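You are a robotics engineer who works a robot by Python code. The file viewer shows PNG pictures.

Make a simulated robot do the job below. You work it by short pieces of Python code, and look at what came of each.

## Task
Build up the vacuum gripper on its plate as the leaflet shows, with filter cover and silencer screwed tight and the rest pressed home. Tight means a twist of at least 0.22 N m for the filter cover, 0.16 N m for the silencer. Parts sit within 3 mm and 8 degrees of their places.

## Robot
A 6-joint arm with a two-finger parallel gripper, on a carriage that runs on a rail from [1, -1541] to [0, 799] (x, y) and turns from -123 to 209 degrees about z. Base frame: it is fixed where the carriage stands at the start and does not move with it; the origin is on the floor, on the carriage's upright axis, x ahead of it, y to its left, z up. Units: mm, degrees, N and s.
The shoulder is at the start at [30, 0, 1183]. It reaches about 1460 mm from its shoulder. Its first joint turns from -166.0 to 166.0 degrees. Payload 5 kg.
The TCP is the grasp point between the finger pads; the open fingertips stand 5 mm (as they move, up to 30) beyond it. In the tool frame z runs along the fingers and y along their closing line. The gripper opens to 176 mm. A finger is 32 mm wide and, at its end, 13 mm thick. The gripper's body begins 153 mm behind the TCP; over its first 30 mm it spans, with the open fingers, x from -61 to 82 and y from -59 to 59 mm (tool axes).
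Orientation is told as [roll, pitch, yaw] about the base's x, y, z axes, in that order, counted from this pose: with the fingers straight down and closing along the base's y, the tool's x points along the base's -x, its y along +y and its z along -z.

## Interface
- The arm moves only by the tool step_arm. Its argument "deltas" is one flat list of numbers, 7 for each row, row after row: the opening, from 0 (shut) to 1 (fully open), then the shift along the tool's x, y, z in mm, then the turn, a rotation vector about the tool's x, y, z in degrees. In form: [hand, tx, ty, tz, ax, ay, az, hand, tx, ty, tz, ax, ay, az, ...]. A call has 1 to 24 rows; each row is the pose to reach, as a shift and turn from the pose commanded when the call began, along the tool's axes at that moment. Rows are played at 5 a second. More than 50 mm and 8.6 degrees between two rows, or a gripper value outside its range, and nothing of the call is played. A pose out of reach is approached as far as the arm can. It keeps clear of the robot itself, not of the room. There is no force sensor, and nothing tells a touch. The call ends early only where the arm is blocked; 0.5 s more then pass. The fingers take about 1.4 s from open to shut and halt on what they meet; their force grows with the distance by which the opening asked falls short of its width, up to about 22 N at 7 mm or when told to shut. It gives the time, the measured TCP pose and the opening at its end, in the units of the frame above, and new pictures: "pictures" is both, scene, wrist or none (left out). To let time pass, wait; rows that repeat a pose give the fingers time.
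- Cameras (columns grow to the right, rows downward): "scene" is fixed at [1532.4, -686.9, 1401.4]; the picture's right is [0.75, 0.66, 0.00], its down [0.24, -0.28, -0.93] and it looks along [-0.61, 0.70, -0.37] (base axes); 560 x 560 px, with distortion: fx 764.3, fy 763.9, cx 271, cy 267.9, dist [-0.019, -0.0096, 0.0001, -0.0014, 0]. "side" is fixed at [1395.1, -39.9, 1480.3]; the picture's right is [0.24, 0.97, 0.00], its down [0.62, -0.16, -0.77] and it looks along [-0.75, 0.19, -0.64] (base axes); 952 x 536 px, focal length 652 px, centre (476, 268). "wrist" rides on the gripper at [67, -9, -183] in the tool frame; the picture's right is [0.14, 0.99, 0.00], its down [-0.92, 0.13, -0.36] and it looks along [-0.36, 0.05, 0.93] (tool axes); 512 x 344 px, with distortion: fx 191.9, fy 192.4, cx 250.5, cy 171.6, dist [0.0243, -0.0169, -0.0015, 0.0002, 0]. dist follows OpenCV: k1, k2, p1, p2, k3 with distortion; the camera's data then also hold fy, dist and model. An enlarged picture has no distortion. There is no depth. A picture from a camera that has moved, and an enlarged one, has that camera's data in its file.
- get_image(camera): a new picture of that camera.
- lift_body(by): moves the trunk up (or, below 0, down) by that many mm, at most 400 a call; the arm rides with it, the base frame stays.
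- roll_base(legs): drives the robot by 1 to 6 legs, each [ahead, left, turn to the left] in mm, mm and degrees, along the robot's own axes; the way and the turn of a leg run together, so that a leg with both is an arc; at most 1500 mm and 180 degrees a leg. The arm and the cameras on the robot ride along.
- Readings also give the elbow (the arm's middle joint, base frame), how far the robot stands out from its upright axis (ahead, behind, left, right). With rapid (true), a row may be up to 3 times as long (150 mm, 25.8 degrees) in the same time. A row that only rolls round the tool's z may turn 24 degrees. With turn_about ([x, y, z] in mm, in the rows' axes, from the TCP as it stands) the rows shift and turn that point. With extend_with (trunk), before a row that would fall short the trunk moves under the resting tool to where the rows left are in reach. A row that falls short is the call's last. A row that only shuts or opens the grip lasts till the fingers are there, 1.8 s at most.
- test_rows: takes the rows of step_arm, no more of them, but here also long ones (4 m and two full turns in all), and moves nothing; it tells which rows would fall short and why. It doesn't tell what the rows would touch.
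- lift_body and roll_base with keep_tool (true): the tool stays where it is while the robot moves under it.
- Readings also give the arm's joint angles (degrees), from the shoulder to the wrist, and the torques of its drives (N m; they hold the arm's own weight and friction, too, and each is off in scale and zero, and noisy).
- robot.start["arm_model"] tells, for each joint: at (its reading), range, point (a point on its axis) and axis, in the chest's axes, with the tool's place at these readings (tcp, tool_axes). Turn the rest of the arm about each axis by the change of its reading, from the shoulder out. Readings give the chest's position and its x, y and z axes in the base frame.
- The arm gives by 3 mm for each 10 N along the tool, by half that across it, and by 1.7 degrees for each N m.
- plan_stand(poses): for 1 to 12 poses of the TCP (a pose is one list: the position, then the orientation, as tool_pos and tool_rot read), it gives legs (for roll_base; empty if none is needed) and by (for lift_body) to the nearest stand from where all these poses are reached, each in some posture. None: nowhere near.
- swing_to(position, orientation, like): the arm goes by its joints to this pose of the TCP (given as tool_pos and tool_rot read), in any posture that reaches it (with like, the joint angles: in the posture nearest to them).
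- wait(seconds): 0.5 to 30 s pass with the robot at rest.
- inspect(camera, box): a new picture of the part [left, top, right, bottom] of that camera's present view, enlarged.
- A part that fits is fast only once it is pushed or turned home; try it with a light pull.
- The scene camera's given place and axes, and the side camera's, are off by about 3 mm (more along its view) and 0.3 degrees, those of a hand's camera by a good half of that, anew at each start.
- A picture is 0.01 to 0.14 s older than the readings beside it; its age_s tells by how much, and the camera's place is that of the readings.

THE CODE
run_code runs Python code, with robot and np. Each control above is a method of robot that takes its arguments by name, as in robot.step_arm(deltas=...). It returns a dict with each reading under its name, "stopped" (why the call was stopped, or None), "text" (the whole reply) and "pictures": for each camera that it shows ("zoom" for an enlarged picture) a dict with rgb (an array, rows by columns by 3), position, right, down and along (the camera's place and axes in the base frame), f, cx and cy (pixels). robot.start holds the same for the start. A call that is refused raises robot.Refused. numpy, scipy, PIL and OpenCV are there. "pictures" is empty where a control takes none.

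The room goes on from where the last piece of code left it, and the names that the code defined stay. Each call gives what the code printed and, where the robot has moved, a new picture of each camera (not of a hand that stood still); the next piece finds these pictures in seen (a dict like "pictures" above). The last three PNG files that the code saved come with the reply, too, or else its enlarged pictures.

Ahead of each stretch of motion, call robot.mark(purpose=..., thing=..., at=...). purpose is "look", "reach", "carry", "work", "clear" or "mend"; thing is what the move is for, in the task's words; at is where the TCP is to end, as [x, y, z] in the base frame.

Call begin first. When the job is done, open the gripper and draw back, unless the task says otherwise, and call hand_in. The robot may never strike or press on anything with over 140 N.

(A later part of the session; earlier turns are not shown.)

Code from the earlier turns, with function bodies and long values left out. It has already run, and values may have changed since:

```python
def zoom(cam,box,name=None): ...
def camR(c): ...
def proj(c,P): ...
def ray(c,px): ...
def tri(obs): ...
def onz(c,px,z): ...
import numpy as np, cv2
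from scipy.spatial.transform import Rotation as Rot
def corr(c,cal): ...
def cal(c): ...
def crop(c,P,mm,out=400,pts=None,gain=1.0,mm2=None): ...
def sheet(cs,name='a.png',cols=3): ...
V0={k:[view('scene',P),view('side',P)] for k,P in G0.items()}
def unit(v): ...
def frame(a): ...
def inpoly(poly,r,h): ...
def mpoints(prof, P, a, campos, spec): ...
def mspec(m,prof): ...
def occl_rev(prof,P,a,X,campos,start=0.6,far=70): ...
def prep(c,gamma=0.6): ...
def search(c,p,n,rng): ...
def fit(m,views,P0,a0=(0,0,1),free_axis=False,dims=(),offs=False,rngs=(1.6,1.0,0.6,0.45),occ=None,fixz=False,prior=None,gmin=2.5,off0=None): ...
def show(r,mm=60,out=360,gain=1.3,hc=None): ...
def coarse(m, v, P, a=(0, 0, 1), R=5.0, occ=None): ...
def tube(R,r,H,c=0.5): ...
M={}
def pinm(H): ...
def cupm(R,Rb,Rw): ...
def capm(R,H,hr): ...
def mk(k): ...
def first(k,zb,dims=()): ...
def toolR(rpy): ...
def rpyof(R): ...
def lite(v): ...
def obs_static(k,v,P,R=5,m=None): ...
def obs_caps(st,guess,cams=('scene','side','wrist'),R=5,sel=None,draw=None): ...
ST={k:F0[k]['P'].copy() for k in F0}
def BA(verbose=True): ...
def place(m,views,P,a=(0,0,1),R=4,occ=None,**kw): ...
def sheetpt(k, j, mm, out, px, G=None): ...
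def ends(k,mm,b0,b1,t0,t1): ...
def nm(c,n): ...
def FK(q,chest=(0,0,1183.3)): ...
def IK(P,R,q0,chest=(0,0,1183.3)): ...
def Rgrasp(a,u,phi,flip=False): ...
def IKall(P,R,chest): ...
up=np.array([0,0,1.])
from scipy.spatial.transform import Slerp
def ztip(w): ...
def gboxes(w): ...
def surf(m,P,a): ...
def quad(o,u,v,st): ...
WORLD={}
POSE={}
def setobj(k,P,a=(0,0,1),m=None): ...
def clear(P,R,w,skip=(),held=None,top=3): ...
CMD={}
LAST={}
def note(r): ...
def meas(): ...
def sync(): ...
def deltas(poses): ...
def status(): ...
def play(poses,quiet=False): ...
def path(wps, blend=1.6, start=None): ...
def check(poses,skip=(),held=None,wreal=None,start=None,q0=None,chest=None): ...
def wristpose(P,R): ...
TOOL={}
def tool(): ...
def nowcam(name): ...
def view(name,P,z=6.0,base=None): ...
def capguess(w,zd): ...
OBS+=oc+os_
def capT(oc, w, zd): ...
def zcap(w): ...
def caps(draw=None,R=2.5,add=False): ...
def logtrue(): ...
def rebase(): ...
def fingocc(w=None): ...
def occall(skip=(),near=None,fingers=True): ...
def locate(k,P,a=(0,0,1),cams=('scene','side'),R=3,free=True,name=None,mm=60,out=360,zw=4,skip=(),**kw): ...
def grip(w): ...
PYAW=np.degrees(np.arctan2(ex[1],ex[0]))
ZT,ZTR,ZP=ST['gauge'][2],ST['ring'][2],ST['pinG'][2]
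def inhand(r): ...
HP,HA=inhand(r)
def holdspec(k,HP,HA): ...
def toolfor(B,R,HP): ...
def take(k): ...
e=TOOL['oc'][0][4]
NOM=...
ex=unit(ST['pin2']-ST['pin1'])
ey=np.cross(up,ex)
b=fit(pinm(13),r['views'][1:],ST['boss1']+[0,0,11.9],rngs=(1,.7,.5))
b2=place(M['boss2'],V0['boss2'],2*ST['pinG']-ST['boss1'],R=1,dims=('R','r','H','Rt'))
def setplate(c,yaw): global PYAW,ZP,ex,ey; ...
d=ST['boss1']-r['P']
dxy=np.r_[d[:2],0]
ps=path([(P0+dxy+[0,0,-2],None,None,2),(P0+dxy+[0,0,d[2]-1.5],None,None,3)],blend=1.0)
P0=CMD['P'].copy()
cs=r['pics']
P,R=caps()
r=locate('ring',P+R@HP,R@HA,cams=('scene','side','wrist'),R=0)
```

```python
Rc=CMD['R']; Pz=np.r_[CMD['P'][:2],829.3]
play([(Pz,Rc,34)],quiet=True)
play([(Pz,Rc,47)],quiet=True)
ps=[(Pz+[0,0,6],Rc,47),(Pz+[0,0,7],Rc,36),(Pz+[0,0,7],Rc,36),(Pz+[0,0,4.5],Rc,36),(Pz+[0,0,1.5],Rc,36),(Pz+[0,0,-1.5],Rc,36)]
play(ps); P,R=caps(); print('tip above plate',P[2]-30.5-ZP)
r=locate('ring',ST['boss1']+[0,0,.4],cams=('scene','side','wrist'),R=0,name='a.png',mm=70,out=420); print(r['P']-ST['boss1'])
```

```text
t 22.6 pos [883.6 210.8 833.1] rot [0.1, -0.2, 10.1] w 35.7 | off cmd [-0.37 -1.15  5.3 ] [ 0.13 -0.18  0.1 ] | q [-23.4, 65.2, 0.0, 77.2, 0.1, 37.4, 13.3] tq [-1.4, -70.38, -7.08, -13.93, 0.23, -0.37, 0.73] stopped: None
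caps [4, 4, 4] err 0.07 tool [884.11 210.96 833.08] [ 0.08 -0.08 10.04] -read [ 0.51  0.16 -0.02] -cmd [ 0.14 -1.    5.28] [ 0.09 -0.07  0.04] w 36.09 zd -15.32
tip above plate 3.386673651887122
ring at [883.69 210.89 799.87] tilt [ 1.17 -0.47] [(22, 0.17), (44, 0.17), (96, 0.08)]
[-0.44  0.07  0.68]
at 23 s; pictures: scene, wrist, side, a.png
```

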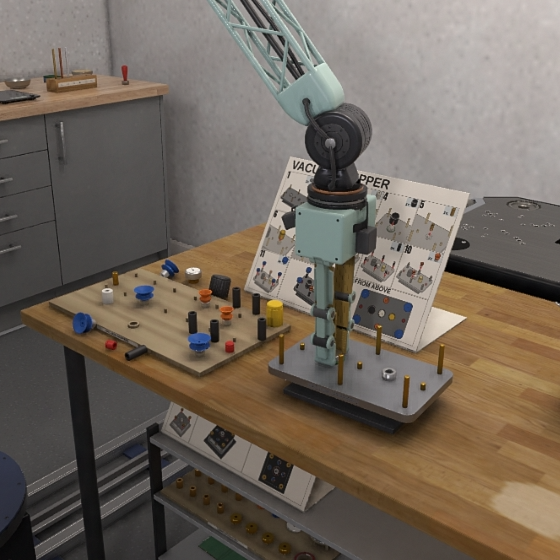

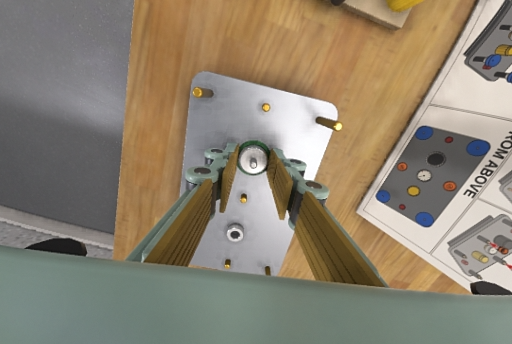

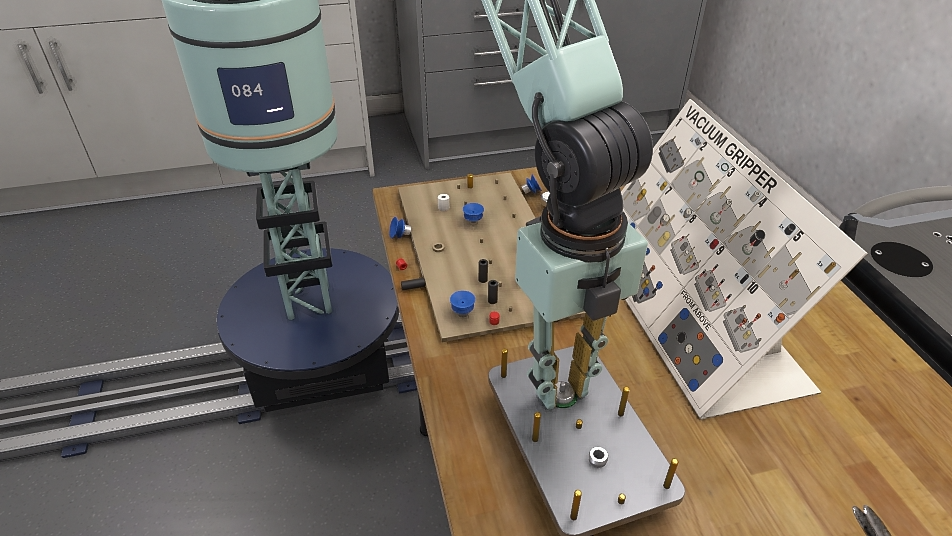

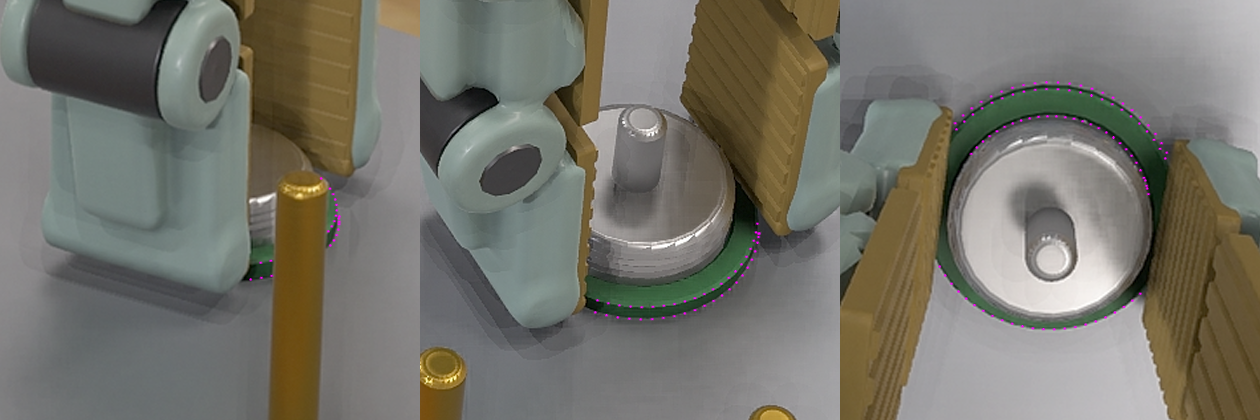

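```python
setobj('ring',ST['boss1']+[0,0,.2]); rebase()
def fetch(k,Pg,Rg,wo,thing,wrel=None,zsafe=915,rise=12,appr=None,mids=(),go=True,skip=(),minclear=1.5,frm=None):
    # from a released part, up and over to the grasp pose Pg,Rg (opening wo)
    P0,R0_=CMD['P'],CMD['R']; wrel=wrel or CMD['w']; back=-Rg[:,2] if appr is None else unit(appr)
    A=Pg+70*back; d=A-P0; d[2]=0; L=np.linalg.norm(d); d/=L
    top=np.r_[P0[:2],max(zsafe-8,P0[2]+35)]
    wps=[(P0+[0,0,rise],None,wrel,12),(top,None,None,35)]
    if mids: wps+=list(mids)
    else:
        sl=Slerp([0,1],Rot.from_matrix(np.array([R0_,Rg])))
        wps+=[(top+d*min(50,L/4)+[0,0,20],sl(min(50,L/4)/L).as_matrix(),None,45),(np.r_[(A-d*min(45,L/4))[:2],A[2]+25],Rg,wo,45)]
    wps+=[(A,Rg,wo,40),(Pg+22*back,None,None,25),(Pg,None,None,11)]
    ps=path(wps); q,dm,bad=check(ps,skip=(k,)+tuple(skip))
    if not go: return ps
    assert dm>minclear and not bad
    robot.mark(purpose='reach',thing=thing,at=np.round(Pg,1).tolist()); play(ps); return ps
def Pgrasp(k,htip,R,w):
    P,a=POSE[k]; return P+a*htip-R[:,2]*(ztip(w)+0.3)
Rg=toolR([0,0,5]); Pg=Pgrasp('white',9,Rg,22)
fetch('white',Pg,Rg,34,'white filter element',wrel=40,skip=('ring','boss1','plate'))
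P,R=caps(); logtrue(); print('part in tool',R.T@(POSE['white'][0]-P))
sheet([crop(view(n,P+R@[0,0,27],z),P+R@[0,0,27],80,350) for n,z in (('scene',6),('side',6),('wrist',4))],'a.png')
```

```text
rebase [ 0.18 -0.32  0.08  0.02  0.01 -0.02] left [ 0.12 -0.6  -0.21]
21 rows; q min [-44.  46.  77.  -0. -19.  13.] max [-23.  65. 143.   0.  40.  39.] step [3. 3. 7. 0. 5. 3.]  
  clear [(9.0, 'tray', 'finger', 20), (12.6, 'peg2', 'finger', 20), (20.7, 'table', 'finger', 20), (29.1, 'postC', 'finger', 1), (29.9, 'blue1', 'finger', 19)]
t 27.1 pos [359.9 159.9 800.7] rot [-0.2, 0.2, 4.9] w 34.1 | off cmd [-0.92 -0.1   1.16] [-0.22  0.18 -0.1 ] | q [-44.0, 57.4, 0.0, 141.7, 0.1, -18.8, 39.1] tq [-0.74, -57.2, -6.63, 5.78, 0.34, 0.57, 0.78] stopped: None
caps [4, 4, 4] err 0.03 tool [360.45 159.47 799.62] [-0.2   0.11  4.88] -read [ 0.55 -0.43 -1.08] -cmd [-0.37 -0.53  0.08] [-0.21  0.1  -0.12] w 34.31 zd -15.38
part in tool [-0.49  0.63 38.65]
at 27 s; pictures: scene, wrist, side, a.png
```

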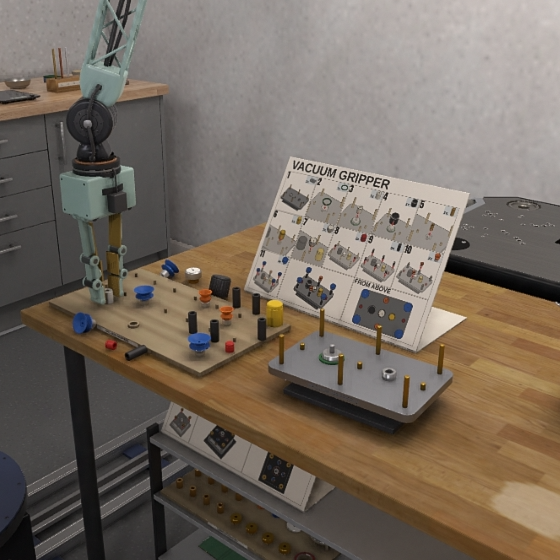

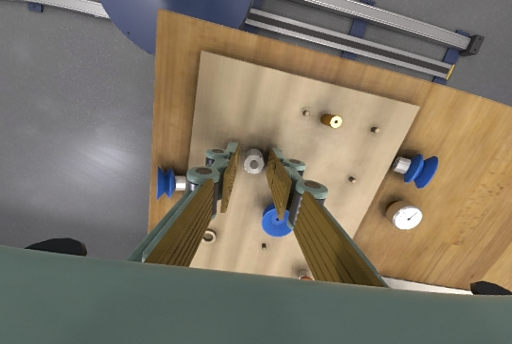

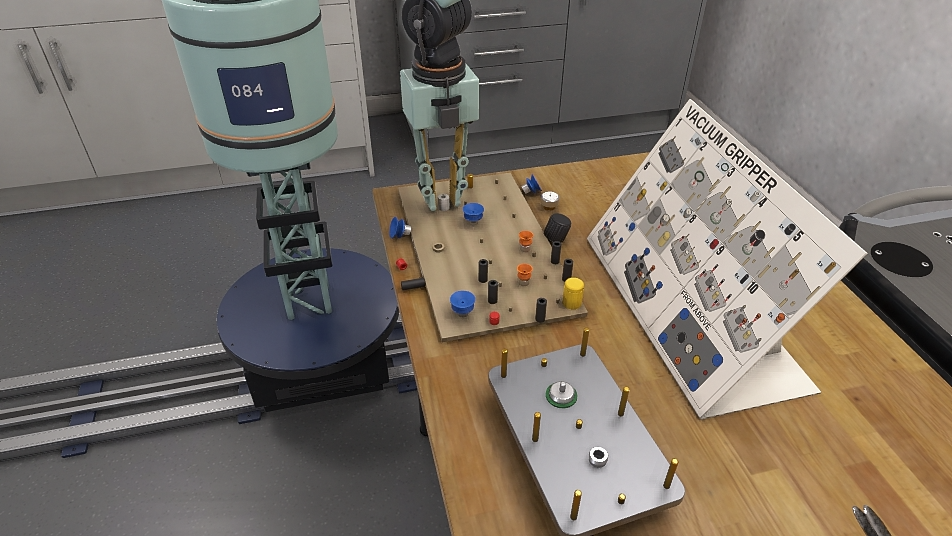

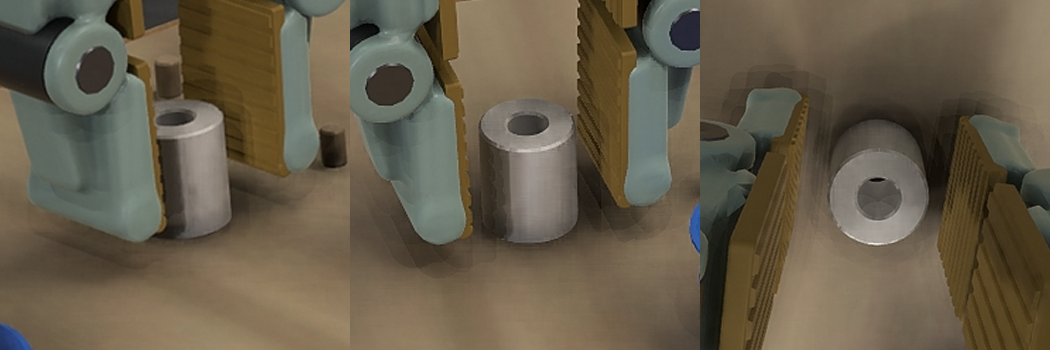

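```python
H={}
def close(k,w,cams=('scene','side','wrist'),pics=False):
    grip(w); P,R=caps(); P0,a0=POSE[k]; p=R.T@(P0-P); p[1]*=0.0 if abs((R.T@a0)[1])<0.2 else 1
    r=locate(k,P+R@p,a0,cams=cams,R=1.5); H.update(k=k); H['p'],H['a']=inhand(r); take(k)
    return r
def level(Rn):
    # hand orientation near Rn that makes the held part upright
    v=Rn@H['a']; ax=np.cross(v,up); return Rot.from_rotvec(ax/max(np.linalg.norm(ax),1e-9)*np.arcsin(min(1,np.linalg.norm(ax)))).as_matrix()@Rn
def carry(B,Rn,thing,seat,zsafe=885,lift=(0,0,1),mids=(),go=True,skip=(),minclear=1.0,lev=False,drop=30):
    # B: where the part's base is to hover
    k=H['k']; P0,R0_=CMD['P'],CMD['R']; R1=level(Rn) if lev else Rn; Ph=B-R1@H['p']; lift=unit(lift)
    hz=-(R1@H['p'])[2]; zs=max(zsafe+hz,Ph[2]+drop+12); d=Ph-P0; d[2]=0; L=np.linalg.norm(d); d/=L
    wps=[(P0+14*lift,None,None,11),(P0+14*lift+[0,0,48],None,None,28)]
    if mids: wps+=list(mids)
    else:
        sl=Slerp([0,1],Rot.from_matrix(np.array([R0_,R1]))); s=min(60,L/3)
        wps+=[(np.r_[(P0+s*d)[:2],zs],sl(s/L).as_matrix(),None,45),(np.r_[(Ph-min(40,L/4)*d)[:2],zs+4],R1,None,45)]
    wps+=[(Ph+[0,0,drop],R1,None,32),(Ph,None,None,14)]
    ps=path(wps); q,dm,bad=check(ps[1:],skip=skip,held=holdspec(k,H['p'],H['a']),wreal=LAST['grip_width'],start=ps[0])
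    if not go: return ps
    assert dm>minclear and not bad
    robot.mark(purpose='carry',thing=thing,at=np.round(seat-R1@H['p'],1).tolist()); play(ps); return ps
def where(seat,name='a.png',cams=('scene','side','wrist'),R=1.5,mm=70,log=False,skip=()):
    P,Rm=caps()
    if log: logtrue()
    r=locate(H['k'],P+Rm@H['p'],Rm@H['a'],cams=cams,R=R,name=name,mm=mm,out=400,skip=skip); r['hp'],r['ha']=inhand(r); r['d3']=r['P']-seat; print('from seat',r['d3']); return r
r=close('white',12)
seat=ST['boss1']+[0,0,12.3]
carry(ST['boss1']+[0,0.5,29.5],toolR([0,0,5]),'white filter element',seat)
r=where(seat,log=True)
```

```text
t 27.9 pos [359.9 159.8 801. ] rot [-0.1, 0.1, 4.9] w 21.9 | off cmd [-0.92 -0.2   1.46] [-0.11  0.09 -0.1 ] | q [-44.0, 57.4, 0.0, 141.7, 0.0, -18.9, 39.1] tq [-1.12, -55.19, -7.31, 5.74, 0.44, 0.39, 0.67] stopped: None
caps [4, 4, 4] err 0.03 tool [360.33 159.45 799.81] [-0.17  0.09  4.86] -read [ 0.43 -0.35 -1.19] -cmd [-0.49 -0.55  0.26] [-0.18  0.08 -0.14] w 21.42 zd -16.15
white at [360.86 159.42 761.42] tilt [ 1.04 -0.45] [(84, 0.07), (102, 0.11), (105, 0.11)]
in hand [-0.58  0.03 38.38] [-0.0158, -0.0123, -0.9998]
19 rows; q min [-44.  43.  78.  -0. -18.  18.] max [-23.  63. 143.   0.  40.  39.] step [2. 4. 7. 0. 6. 3.]  
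  clear [(4.7, 'boss1', 'held', 18), (9.8, 'tray', 'held', 0), (21.5, 'table', 'held', 0), (21.6, 'peg2', 'finger', 0), (26.6, 'ring', 'held', 18)]
t 32.4 pos [883.2 210.2 868.3] rot [-0.1, 0.1, 4.9] w 21.9 | off cmd [-0.36 -1.04  1.22] [-0.11  0.09 -0.1 ] | q [-23.4, 62.9, 0.0, 77.8, -0.1, 39.4, 18.7] tq [-0.7, -79.34, -7.83, -16.16, 0.38, 0.63, 0.77] stopped: None
caps [4, 4, 4] err 0.06 tool [883.81 210.8  867.19] [-0.13  0.09  4.84] -read [ 0.61  0.6  -1.11] -cmd [ 0.26 -0.44  0.11] [-0.14  0.08 -0.16] w 21.42 zd -16.13
white at [884.32 210.68 828.7 ] tilt [ 0.73 -0.12] [(65, 0.1), (92, 0.08), (118, 0.06)]
in hand [-0.55 -0.07 38.49] [-0.0109, -0.0054, -0.9999]
from seat [ 0.18 -0.14 17.21]
at 32 s; pictures: scene, wrist, side, a.png
```

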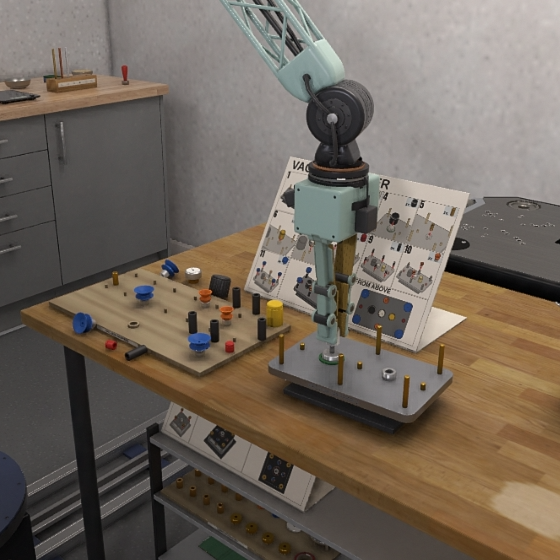

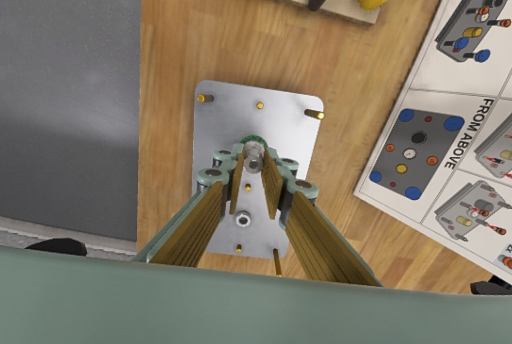

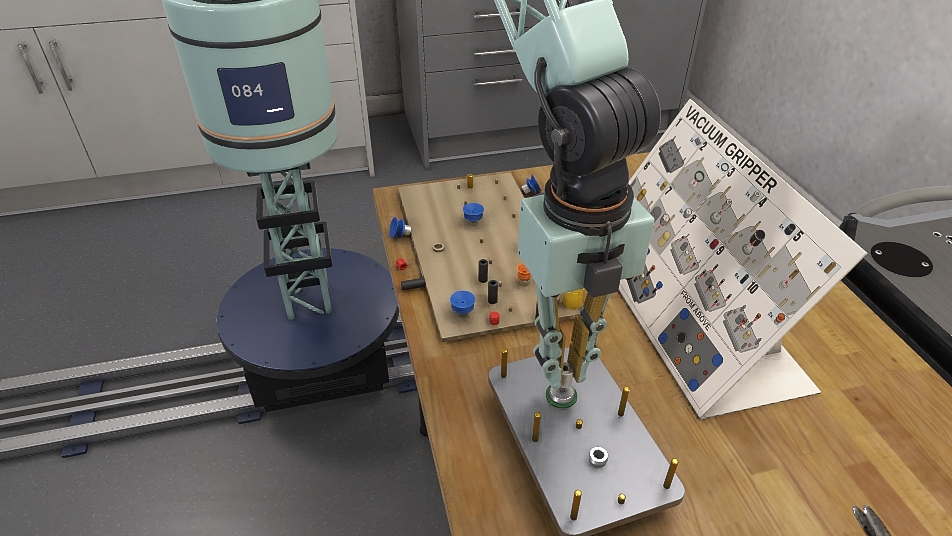

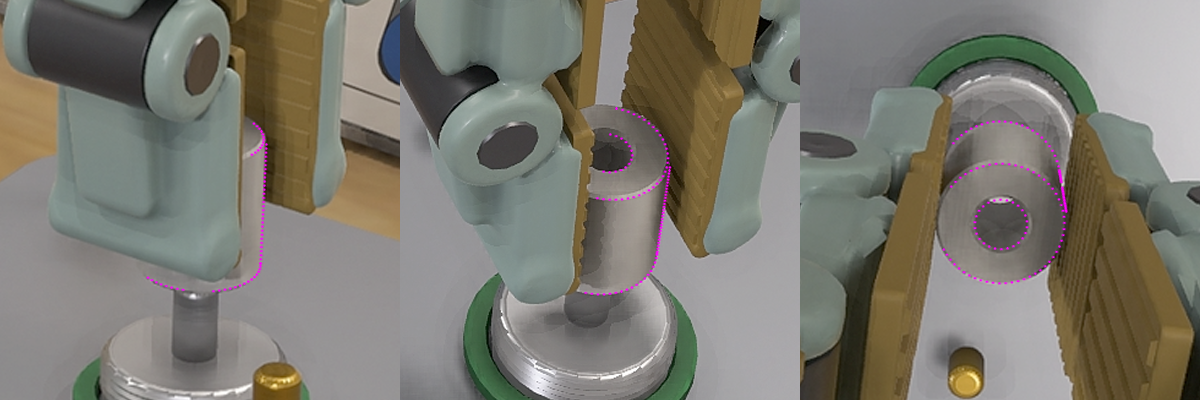

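```python
def insert(r,over=4.5,v=3.5,gap=3.0,untilt=0.0):
    d=-r['d3']; P0=CMD['P']; R1=CMD['R']; dxy=np.r_[d[:2],0]
    if untilt:
        ax=np.cross(r['a'],up)*untilt; G=Rot.from_rotvec(ax).as_matrix(); R1=G@R1; Pt=TOOL['P']; dxy=dxy+(G@(Pt-r['P'])-(Pt-r['P']))
    ps=path([(P0+dxy+[0,0,-gap*0.6],R1,None,2),(P0+dxy+[0,0,d[2]+3],None,None,v),(P0+dxy+[0,0,d[2]-over],None,None,2.5)],blend=1.0); play(ps)
insert(r); r=where(seat)
```

```text
t 34.3 pos [884.6 210.8 849.9] rot [-0.2, 0.1, 4.9] w 21.9 | off cmd [ 1.23 -0.58  4.53] [-0.21  0.08 -0.1 ] | q [-23.5, 64.1, 0.0, 77.5, -0.2, 38.6, 18.8] tq [0.99, -71.52, -6.1, -13.79, 0.52, 0.01, 0.46] stopped: None
caps [4, 4, 4] err 0.04 tool [883.12 211.19 849.78] [-0.21  0.1   4.87] -read [-1.48  0.39 -0.12] -cmd [-0.25 -0.19  4.41] [-0.22  0.08 -0.13] w 21.39 zd -16.14
white at [883.63 211.03 811.26] tilt [0.72 0.14] [(63, 0.16), (85, 0.1), (101, 0.1)]
in hand [-0.56 -0.06 38.52] [-0.011, -0.0023, -0.9999]
from seat [-0.5   0.21 -0.23]
at 34 s; pictures: scene, wrist, side, a.png
```

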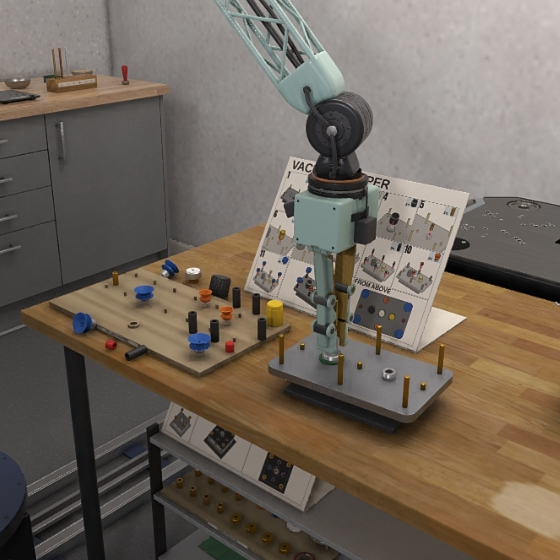

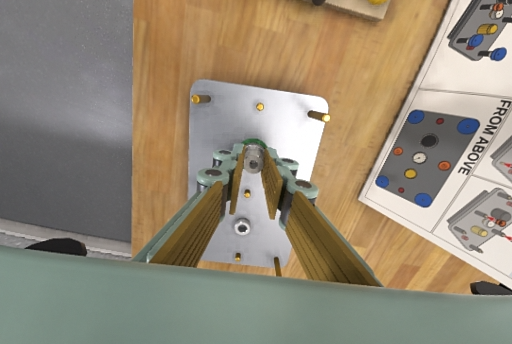

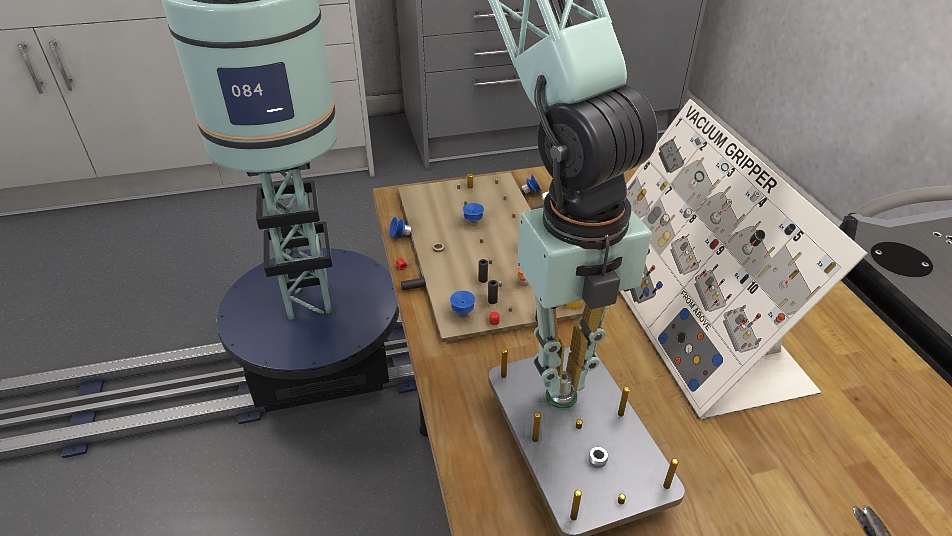

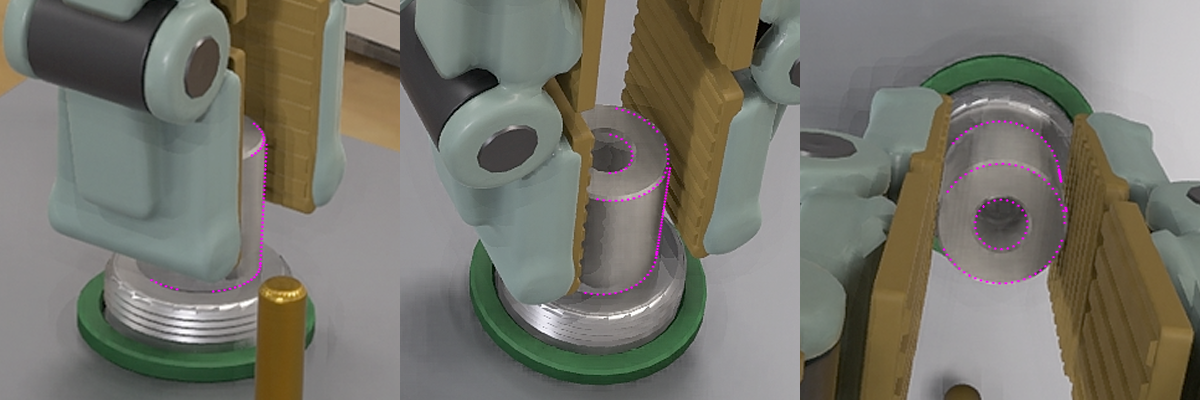

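```python
def release(w,thing,unload,rise,seatP=None,seata=(0,0,1),back=(0,0,1)):
    P0,Rc=CMD['P']+[0,0,unload],CMD['R']; back=unit(back)
    robot.mark(purpose='clear',thing=thing,at=np.round(P0+rise*back,1).tolist())
    ps=[(P0,Rc,CMD['w']),(P0,Rc,w)]+path([(P0+8*back,None,None,8),(P0+rise*back,None,None,22)],blend=1.0,start=(P0,Rc,w)); play(ps)
    if seatP is not None: setobj(H['k'],seatP,seata)
def fetch(k,Pg,Rg,wo,thing,zsafe=915,appr=None,mids=(),go=True,skip=(),minclear=1.5,far=70):
    P0,R0_=CMD['P'],CMD['R']; back=-Rg[:,2] if appr is None else unit(appr)
    A=Pg+far*back; d=A-P0; d[2]=0; L=np.linalg.norm(d); d/=L
    top=np.r_[P0[:2],max(zsafe-8,P0[2]+10)]
    wps=[(top,None,None,30)]
    if mids: wps+=list(mids)
    else:
        sl=Slerp([0,1],Rot.from_matrix(np.array([R0_,Rg])))
        wps+=[(top+d*min(50,L/4)+[0,0,15],sl(min(50,L/4)/L).as_matrix(),None,45),(np.r_[(A-d*min(45,L/4))[:2],A[2]+25],Rg,wo,45)]
    wps+=[(A,Rg,wo,40),(Pg+22*back,None,None,25),(Pg,None,None,11)]
    ps=path(wps); q,dm,bad=check(ps,skip=(k,)+tuple(skip))
    if not go: return ps
    assert dm>minclear and not bad
    robot.mark(purpose='reach',thing=thing,at=np.round(Pg,1).tolist()); play(ps); return ps
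def atgrasp(k,name='a.png',mm=80):
    P,R=caps(); logtrue(); print('part in tool',R.T@(POSE[k][0]-P),(R.T@POSE[k][1]).round(3).tolist())
    Q=P+R@[0,0,27]; sheet([crop(view(n,Q,z),Q,mm,350,gain=1.3) for n,z in (('scene',6),('side',6),('wrist',4))],name)
release(34,'white filter element',4,32,seatP=seat)
r=locate('white',seat,cams=('scene','side'),R=1,name='b.png',out=300); print(r['P']-seat)
r=place(M['cover'],V0['cover'],*POSE['cover'],R=1,free_axis=True); setobj('cover',r['P'],r['a']); print(r['P'],r['a'].round(3).tolist())
a=POSE['cover'][1]; Rg=Rgrasp(a,[0,-1,0],0); print(rpyof(Rg)); Pg=Pgrasp('cover',14,Rg,41)
ps=fetch('cover',Pg,Rg,55,'filter cover',go=False)
```

```text
t 36.1 pos [882.3 210.7 882.8] rot [-0.1, 0.0, 5.0] w 33.8 | off cmd [-1.07 -0.68  1.43] [-0.1  -0.01  0.  ] | q [-23.5, 61.8, 0.0, 78.2, -0.2, 40.0, 18.8] tq [-1.76, -79.09, -7.33, -16.35, 0.29, 0.39, 0.8] stopped: None
white at [883.59 211.13 811.36] tilt [ 0.93 -0.38] [(164, 0.07), (140, 0.05)]
[-0.54  0.31 -0.14]
[493.33 340.21 756.21] [-0.003, 0.32, 0.948]
[-0.17 18.64 89.95]
19 rows; q min [-54.  55.  78. -20.  34. -23.] max [-23.  61. 102.  -0.  42.  18.] step [3. 2. 3. 2. 2. 4.]  
  clear [(15.6, 'table', 'finger', 18), (15.6, 'tray', 'finger', 18), (20.5, 'white', 'finger', 0), (24.9, 'sp5', 'finger', 18), (28.6, 'leaflet', 'body', 18)]
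at 36 s; pictures: scene, wrist, side, b.png
```

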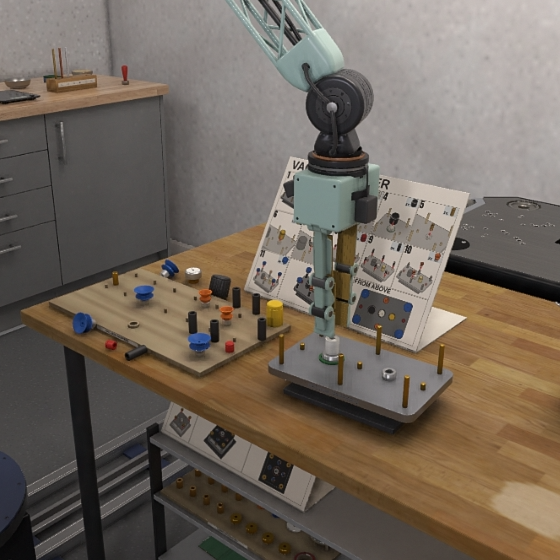

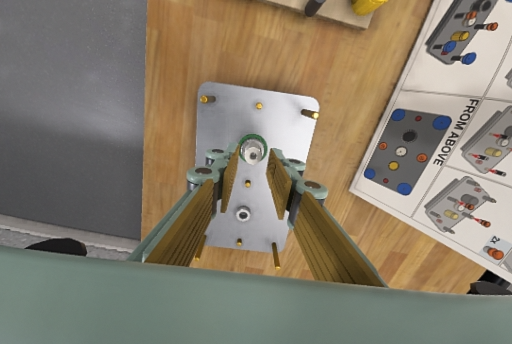

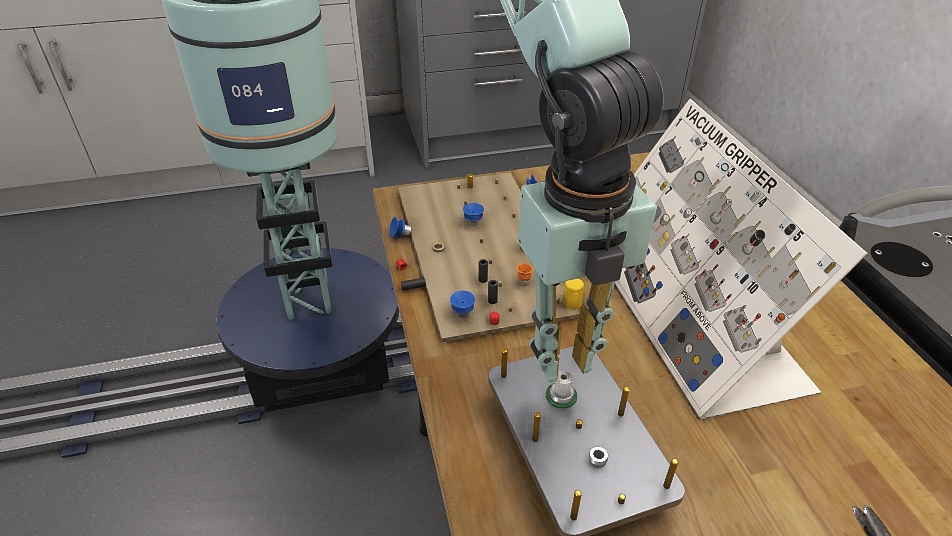

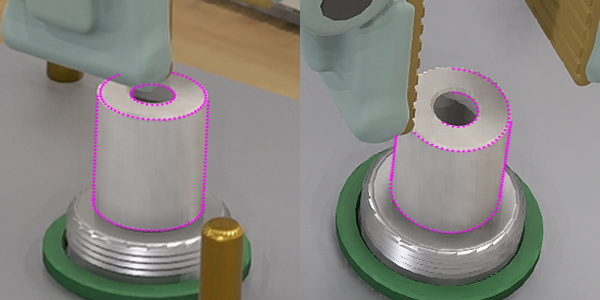

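```python
fetch('cover',Pg,Rg,55,'filter cover'); atgrasp('cover')
r=locate('cover',*POSE['cover'],cams=('scene','side','wrist'),R=1,name='b.png',mm=70,out=400); inhand(r)
rr=fit(M['cover'],V0['cover']+[r['views'][2]],r['P'],r['a'],free_axis=True,dims=('R','Rr','H','hr','c'),rngs=(1,.7,.5)); print(rr['P'],rr['a'].round(3).tolist(),rr['d'],rr['q']); inhand(rr); sheet(r['pics']+show(rr,60,400),'b.png')
```

```text
19 rows; q min [-54.  55.  78. -20.  34. -23.] max [-23.  61. 102.  -0.  42.  18.] step [3. 2. 3. 2. 2. 4.]  
  clear [(15.6, 'table', 'finger', 18), (15.6, 'tray', 'finger', 18), (20.5, 'white', 'finger', 0), (24.9, 'sp5', 'finger', 18), (28.6, 'leaflet', 'body', 18)]
t 40.3 pos [494.6 354.6 799.2] rot [-0.2, 18.6, 89.7] w 54.9 | off cmd [1.39 0.28 1.14] [ 0.04 -0.03 -0.24] | q [-53.3, 61.5, 0.0, 101.2, -20.2, 34.0, -18.1] tq [-1.47, -72.33, -6.26, -8.42, 0.3, 1.36, 0.7] stopped: None
caps [4, 4, 4] err 0.05 tool [494.14 355.25 798.68] [-0.2  18.7  89.75] -read [-0.46  0.65 -0.52] -cmd [0.93 0.92 0.62] [-0.06 -0.03 -0.18] w 55.13 zd -15.04
part in tool [ 0.63  0.9  45.04] [0.001, 0.001, -1.0]
cover at [493.31 340.32 756.24] tilt [-0.16 18.24] [(177, 0.08), (153, 0.14), (289, 0.11)]
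in hand [ 0.54  0.93 44.98] [0.0024, 0.0006, -1.0]
[493.31 340.2  756.14] [-0.004, 0.321, 0.947] {'R': np.float64(19.649712171739914), 'Rr': np.float64(20.837071314932572), 'H': np.float64(39.397789795792214), 'c': np.float64(1.885713305009868), 'hr': np.float64(35.12718611194474)} [(264, 0.05), (283, 0.05), (287, 0.1)]
in hand [ 0.61  0.92 45.12] [0.0001, 0.0016, -1.0]
at 40 s; pictures: scene, wrist, side, a.png, b.png
```

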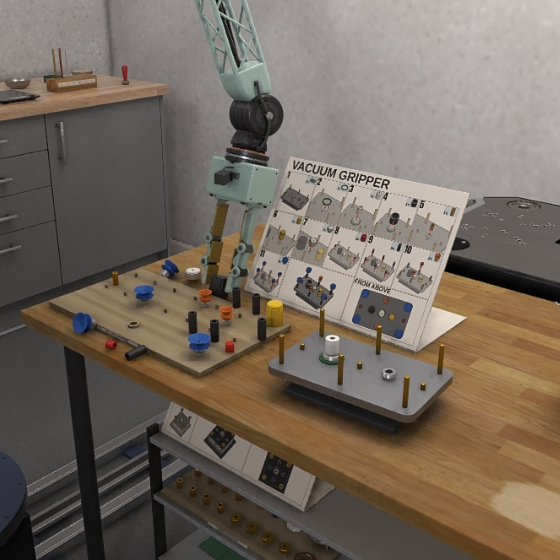

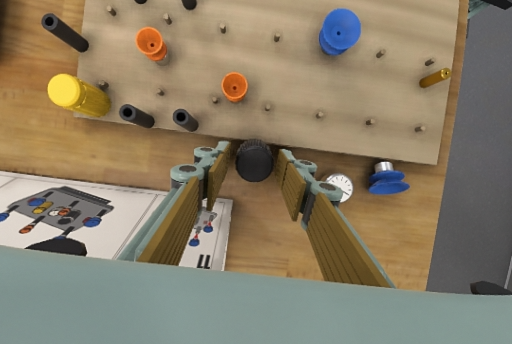

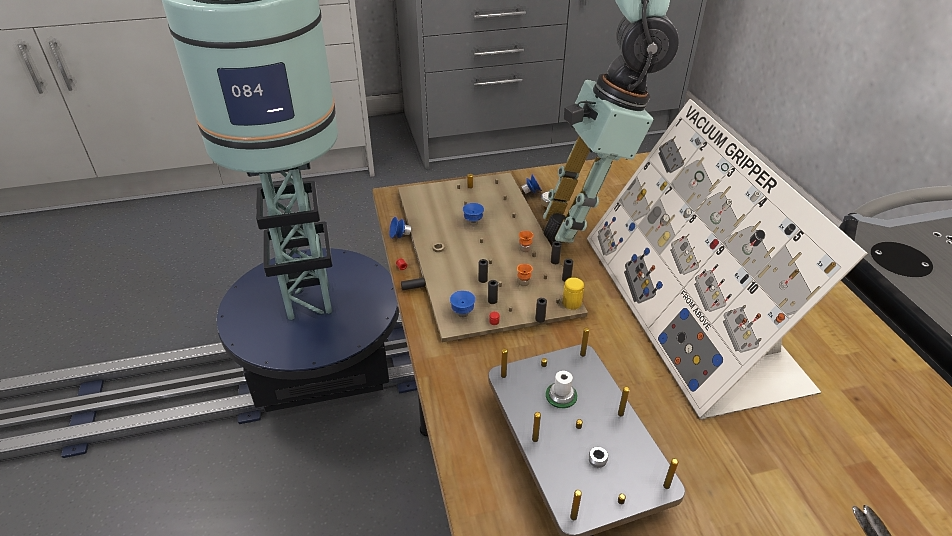

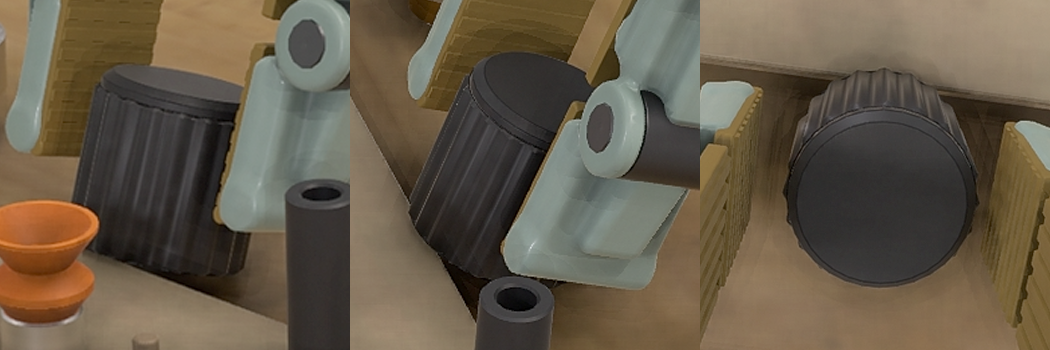

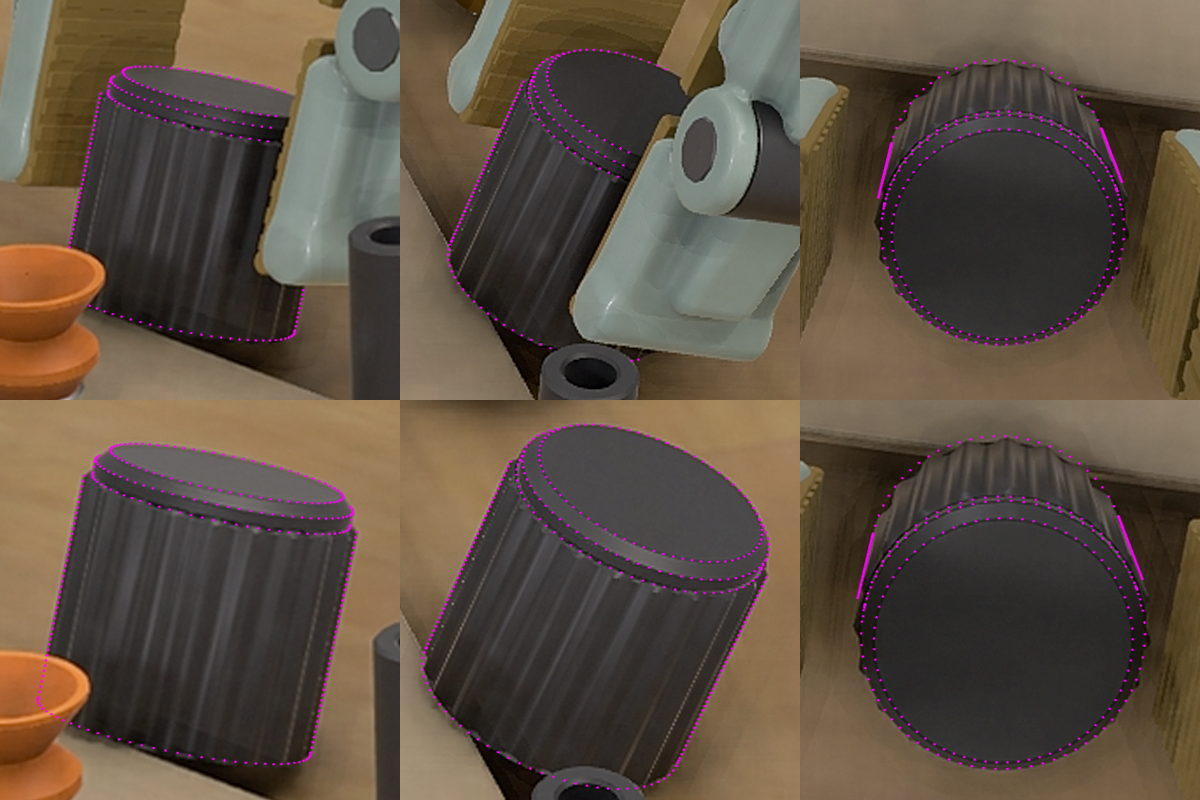

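```python
a=POSE['cover'][1].copy()
r=close('cover',28)
seat=ST['boss1']+[0,0,12.3]
R1=toolR([0,0,184])
carry(ST['boss1']+[0,0.4,42],R1,'filter cover',ST['boss1']+[0,0,3.5],lift=unit(a+up))
r=where(seat,log=True)
```

```text
t 41.0 pos [494.6 354.6 799.5] rot [-0.2, 18.6, 89.6] w 41.2 | off cmd [1.39 0.28 1.44] [ 0.04 -0.03 -0.34] | q [-53.3, 61.5, 0.0, 101.3, -20.2, 34.0, -18.1] tq [-1.18, -72.06, -6.5, -7.58, 0.01, 1.32, 0.82] stopped: None
caps [4, 4, 4] err 0.03 tool [494.13 355.23 799.05] [-0.23 18.66 89.71] -read [-0.47  0.63 -0.45] -cmd [0.92 0.9  0.99] [-0.02 -0.06 -0.21] w 40.61 zd -15.15
cover at [494.32 340.43 756.29] tilt [-0.28 18.25] [(162, 0.13), (147, 0.13), (250, 0.1)]
in hand [ 0.34 -0.07 45.25] [0.0016, 0.0024, -1.0]
20 rows; q min [ -53.   51.   78.  -21.   32. -161.] max [-23.  62. 104.   0.  41. -19.] step [ 2.  3.  4.  3.  3. 13.]  
  clear [(4.5, 'white', 'held', 19), (8.9, 'table', 'held', 0), (9.2, 'tray', 'held', 0), (17.2, 'boss1', 'held', 19), (32.4, 'leaflet', 'body', 0)]
t 45.6 pos [883.1 211.1 886.4] rot [0.0, -0.2, -176.3] w 41.2 | off cmd [-0.7  -0.03 -0.04] [-0.01  0.2  -0.3 ] | q [-23.4, 61.6, 0.0, 78.2, 0.1, 40.4, -160.3] tq [-0.48, -81.14, -6.56, -16.64, 0.23, 0.54, 0.74] stopped: None
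caps [4, 4, 4] err 0.07 tool [883.1  210.97 886.38] [   0.05   -0.26 -176.28] -read [ 0.   -0.13 -0.02] -cmd [-0.7  -0.16 -0.06] [-0.07  0.26 -0.28] w 40.55 zd -15.18
cover at [883.02 211.25 841.1 ] tilt [ 0.42 -0.29] [(158, 0.12), (192, 0.09), (246, 0.15)]
in hand [ 0.14 -0.33 45.28] [0.0024, 0.0064, -1.0]
from seat [-1.11  0.43 29.6 ]
at 46 s; pictures: scene, wrist, side, a.png
```

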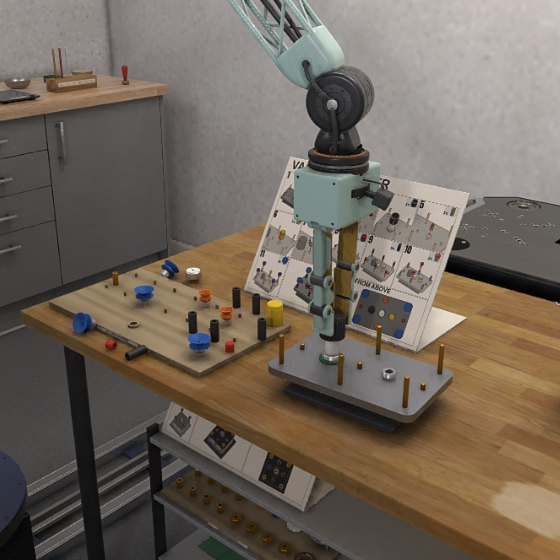

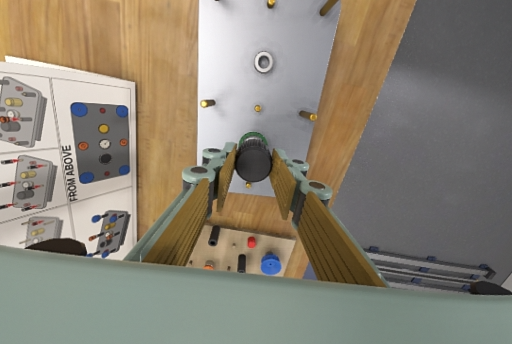

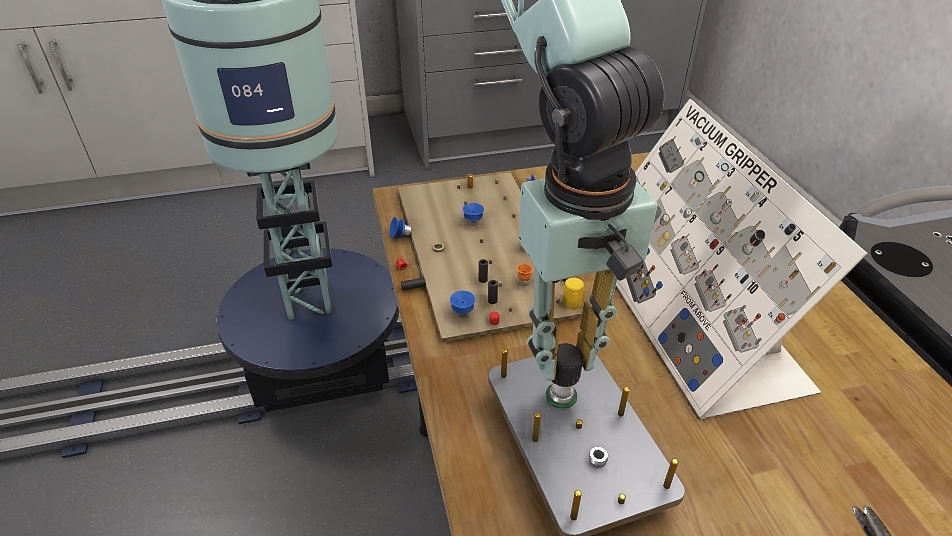

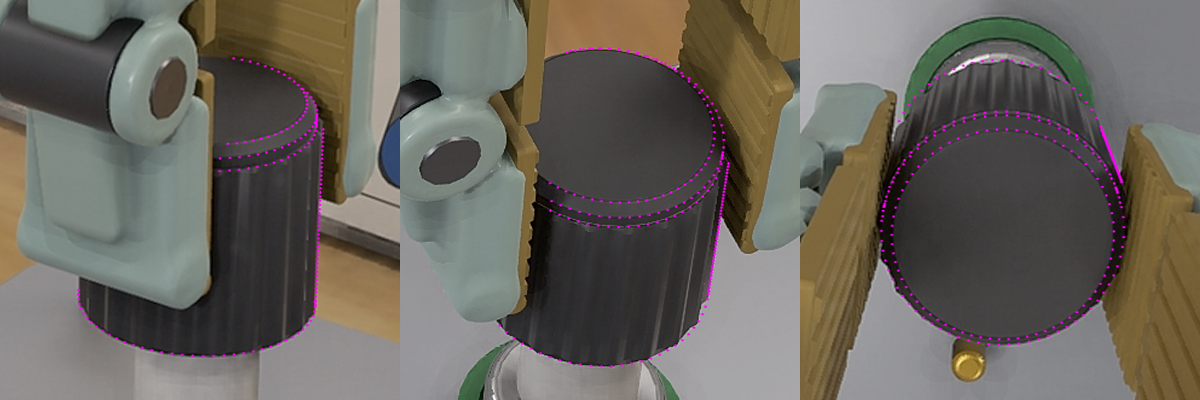

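```python
H['p']=np.array([0.25,-0.1,45.27]); H['a']=np.array([0.002,0.003,-1.0])
P0=CMD['P']; dxy=np.array([1.1,-0.3,0])
ps=path([(P0+dxy+[0,0,-4],None,None,4),(P0+dxy+[0,0,-27],None,None,8),(P0+dxy+[0,0,-35],None,None,2.5)],blend=1.0); play(ps)
r=where(ST['boss1'])
```

```text
t 47.6 pos [884.9 209.8 853.8] rot [-0.1, -0.3, -176.3] w 41.2 | off cmd [-0.   -1.03  2.36] [ 0.08  0.31 -0.3 ] | q [-23.3, 63.9, 0.0, 77.4, 0.2, 38.9, -160.5] tq [2.31, -77.64, -5.44, -17.14, -0.61, -0.5, 0.8] stopped: None
caps [4, 4, 4] err 0.08 tool [884.18 210.86 853.27] [  -0.05   -0.33 -176.32] -read [-0.72  1.06 -0.53] -cmd [-0.72  0.03  1.83] [ 0.03  0.33 -0.32] w 40.57 zd -15.17
cover at [883.78 211.14 807.76] tilt [ 0.36 -0.15] [(148, 0.1), (193, 0.08), (250, 0.18)]
in hand [-0.12 -0.27 45.51] [0.0003, 0.0022, -1.0]
from seat [-0.35  0.31  8.56]
at 48 s; pictures: scene, wrist, side, a.png
```

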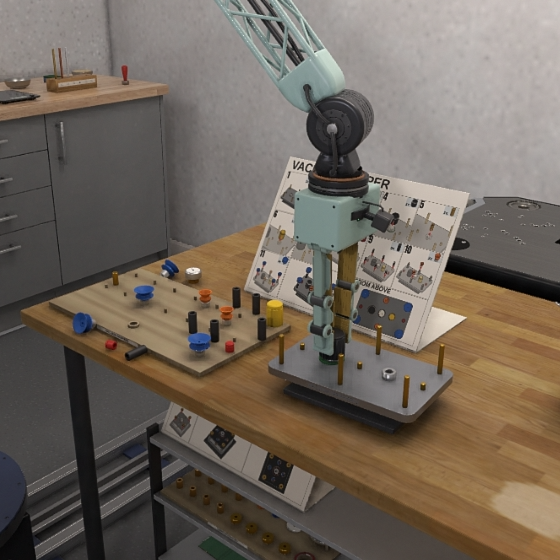

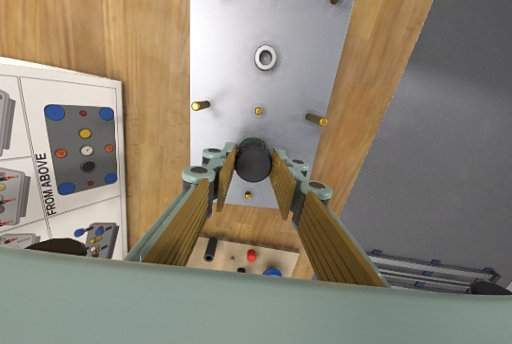

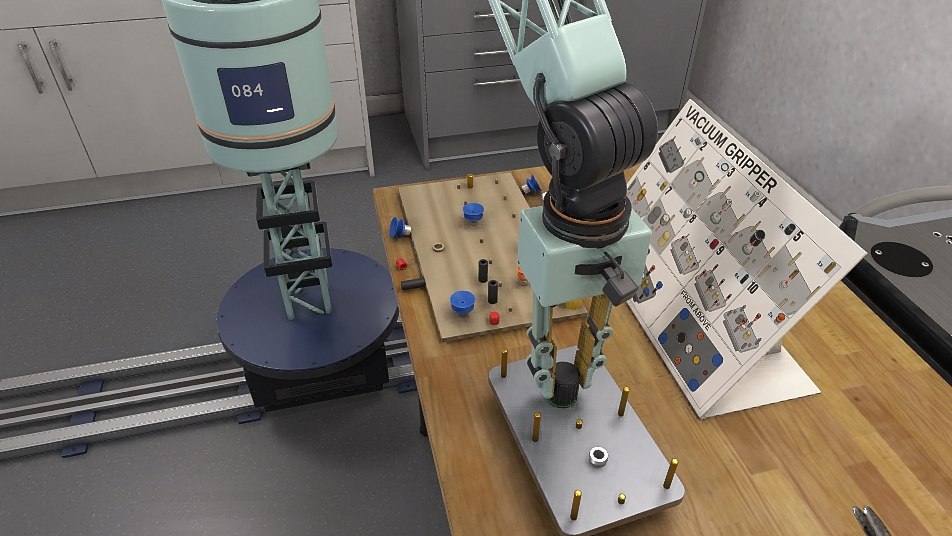

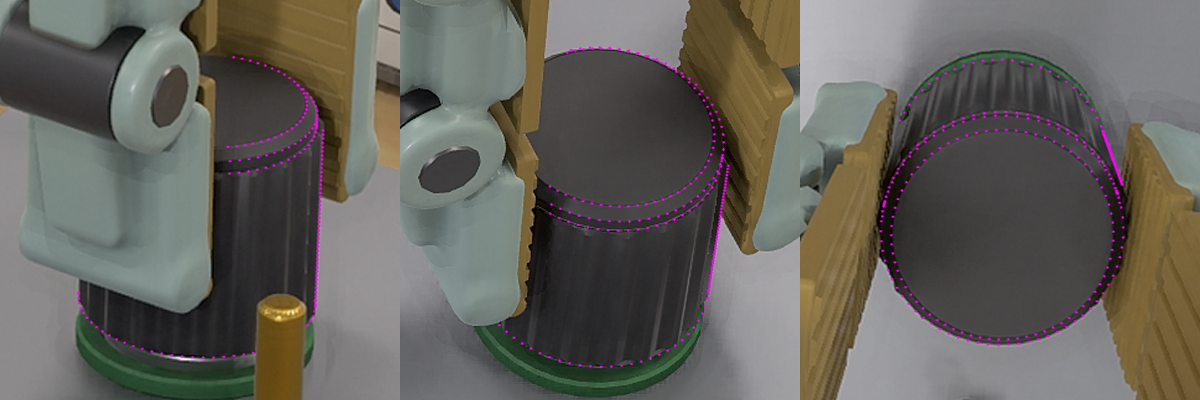

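```python
def turn(deg,dz=0.0,step=18.):
    n=int(np.ceil(abs(deg)/step)); P0,Rc,w=CMD['P'],CMD['R'],CMD['w']
    f=np.arange(1,n+1)/n
    ps=[(P0+Rc[:,2]*dz*t,Rc@Rot.from_rotvec([0,0,np.radians(deg*t)]).as_matrix(),w) for t in f]
    play(ps)
robot.mark(purpose='work',thing='filter cover',at=np.round(TOOL['P']-[0,0,5],1).tolist())
try: turn(170,dz=1.2)
except robot.Refused as e:
    print(e); turn(170)
r=where(ST['boss1'])
```

```text
t 50.0 pos [883.9 210.3 852.8] rot [0.1, 0.2, 14.1] w 41.2 | off cmd [-1.   -0.53  2.56] [0.05 0.22 0.1 ] | q [-23.3, 63.9, 0.0, 77.6, 0.3, 38.6, 9.0] tq [2.15, -77.52, -6.1, -16.49, -0.31, -0.6, 0.88] stopped: None
caps [4, 4, 4] err 0.04 tool [884.15 210.81 852.44] [ 0.11  0.14 14.13] -read [ 0.25  0.51 -0.36] -cmd [-0.75 -0.02  2.2 ] [0.08 0.16 0.13] w 40.53 zd -15.17
cover at [884.14 210.69 807.35] tilt [0.21 0.11] [(132, 0.08), (169, 0.09), (243, 0.13)]
in hand [-0.07 -0.21 45.08] [-0.0017, 0.003, -1.0]
from seat [ 0.01 -0.13  8.16]
at 50 s; pictures: scene, wrist, side, a.png
```

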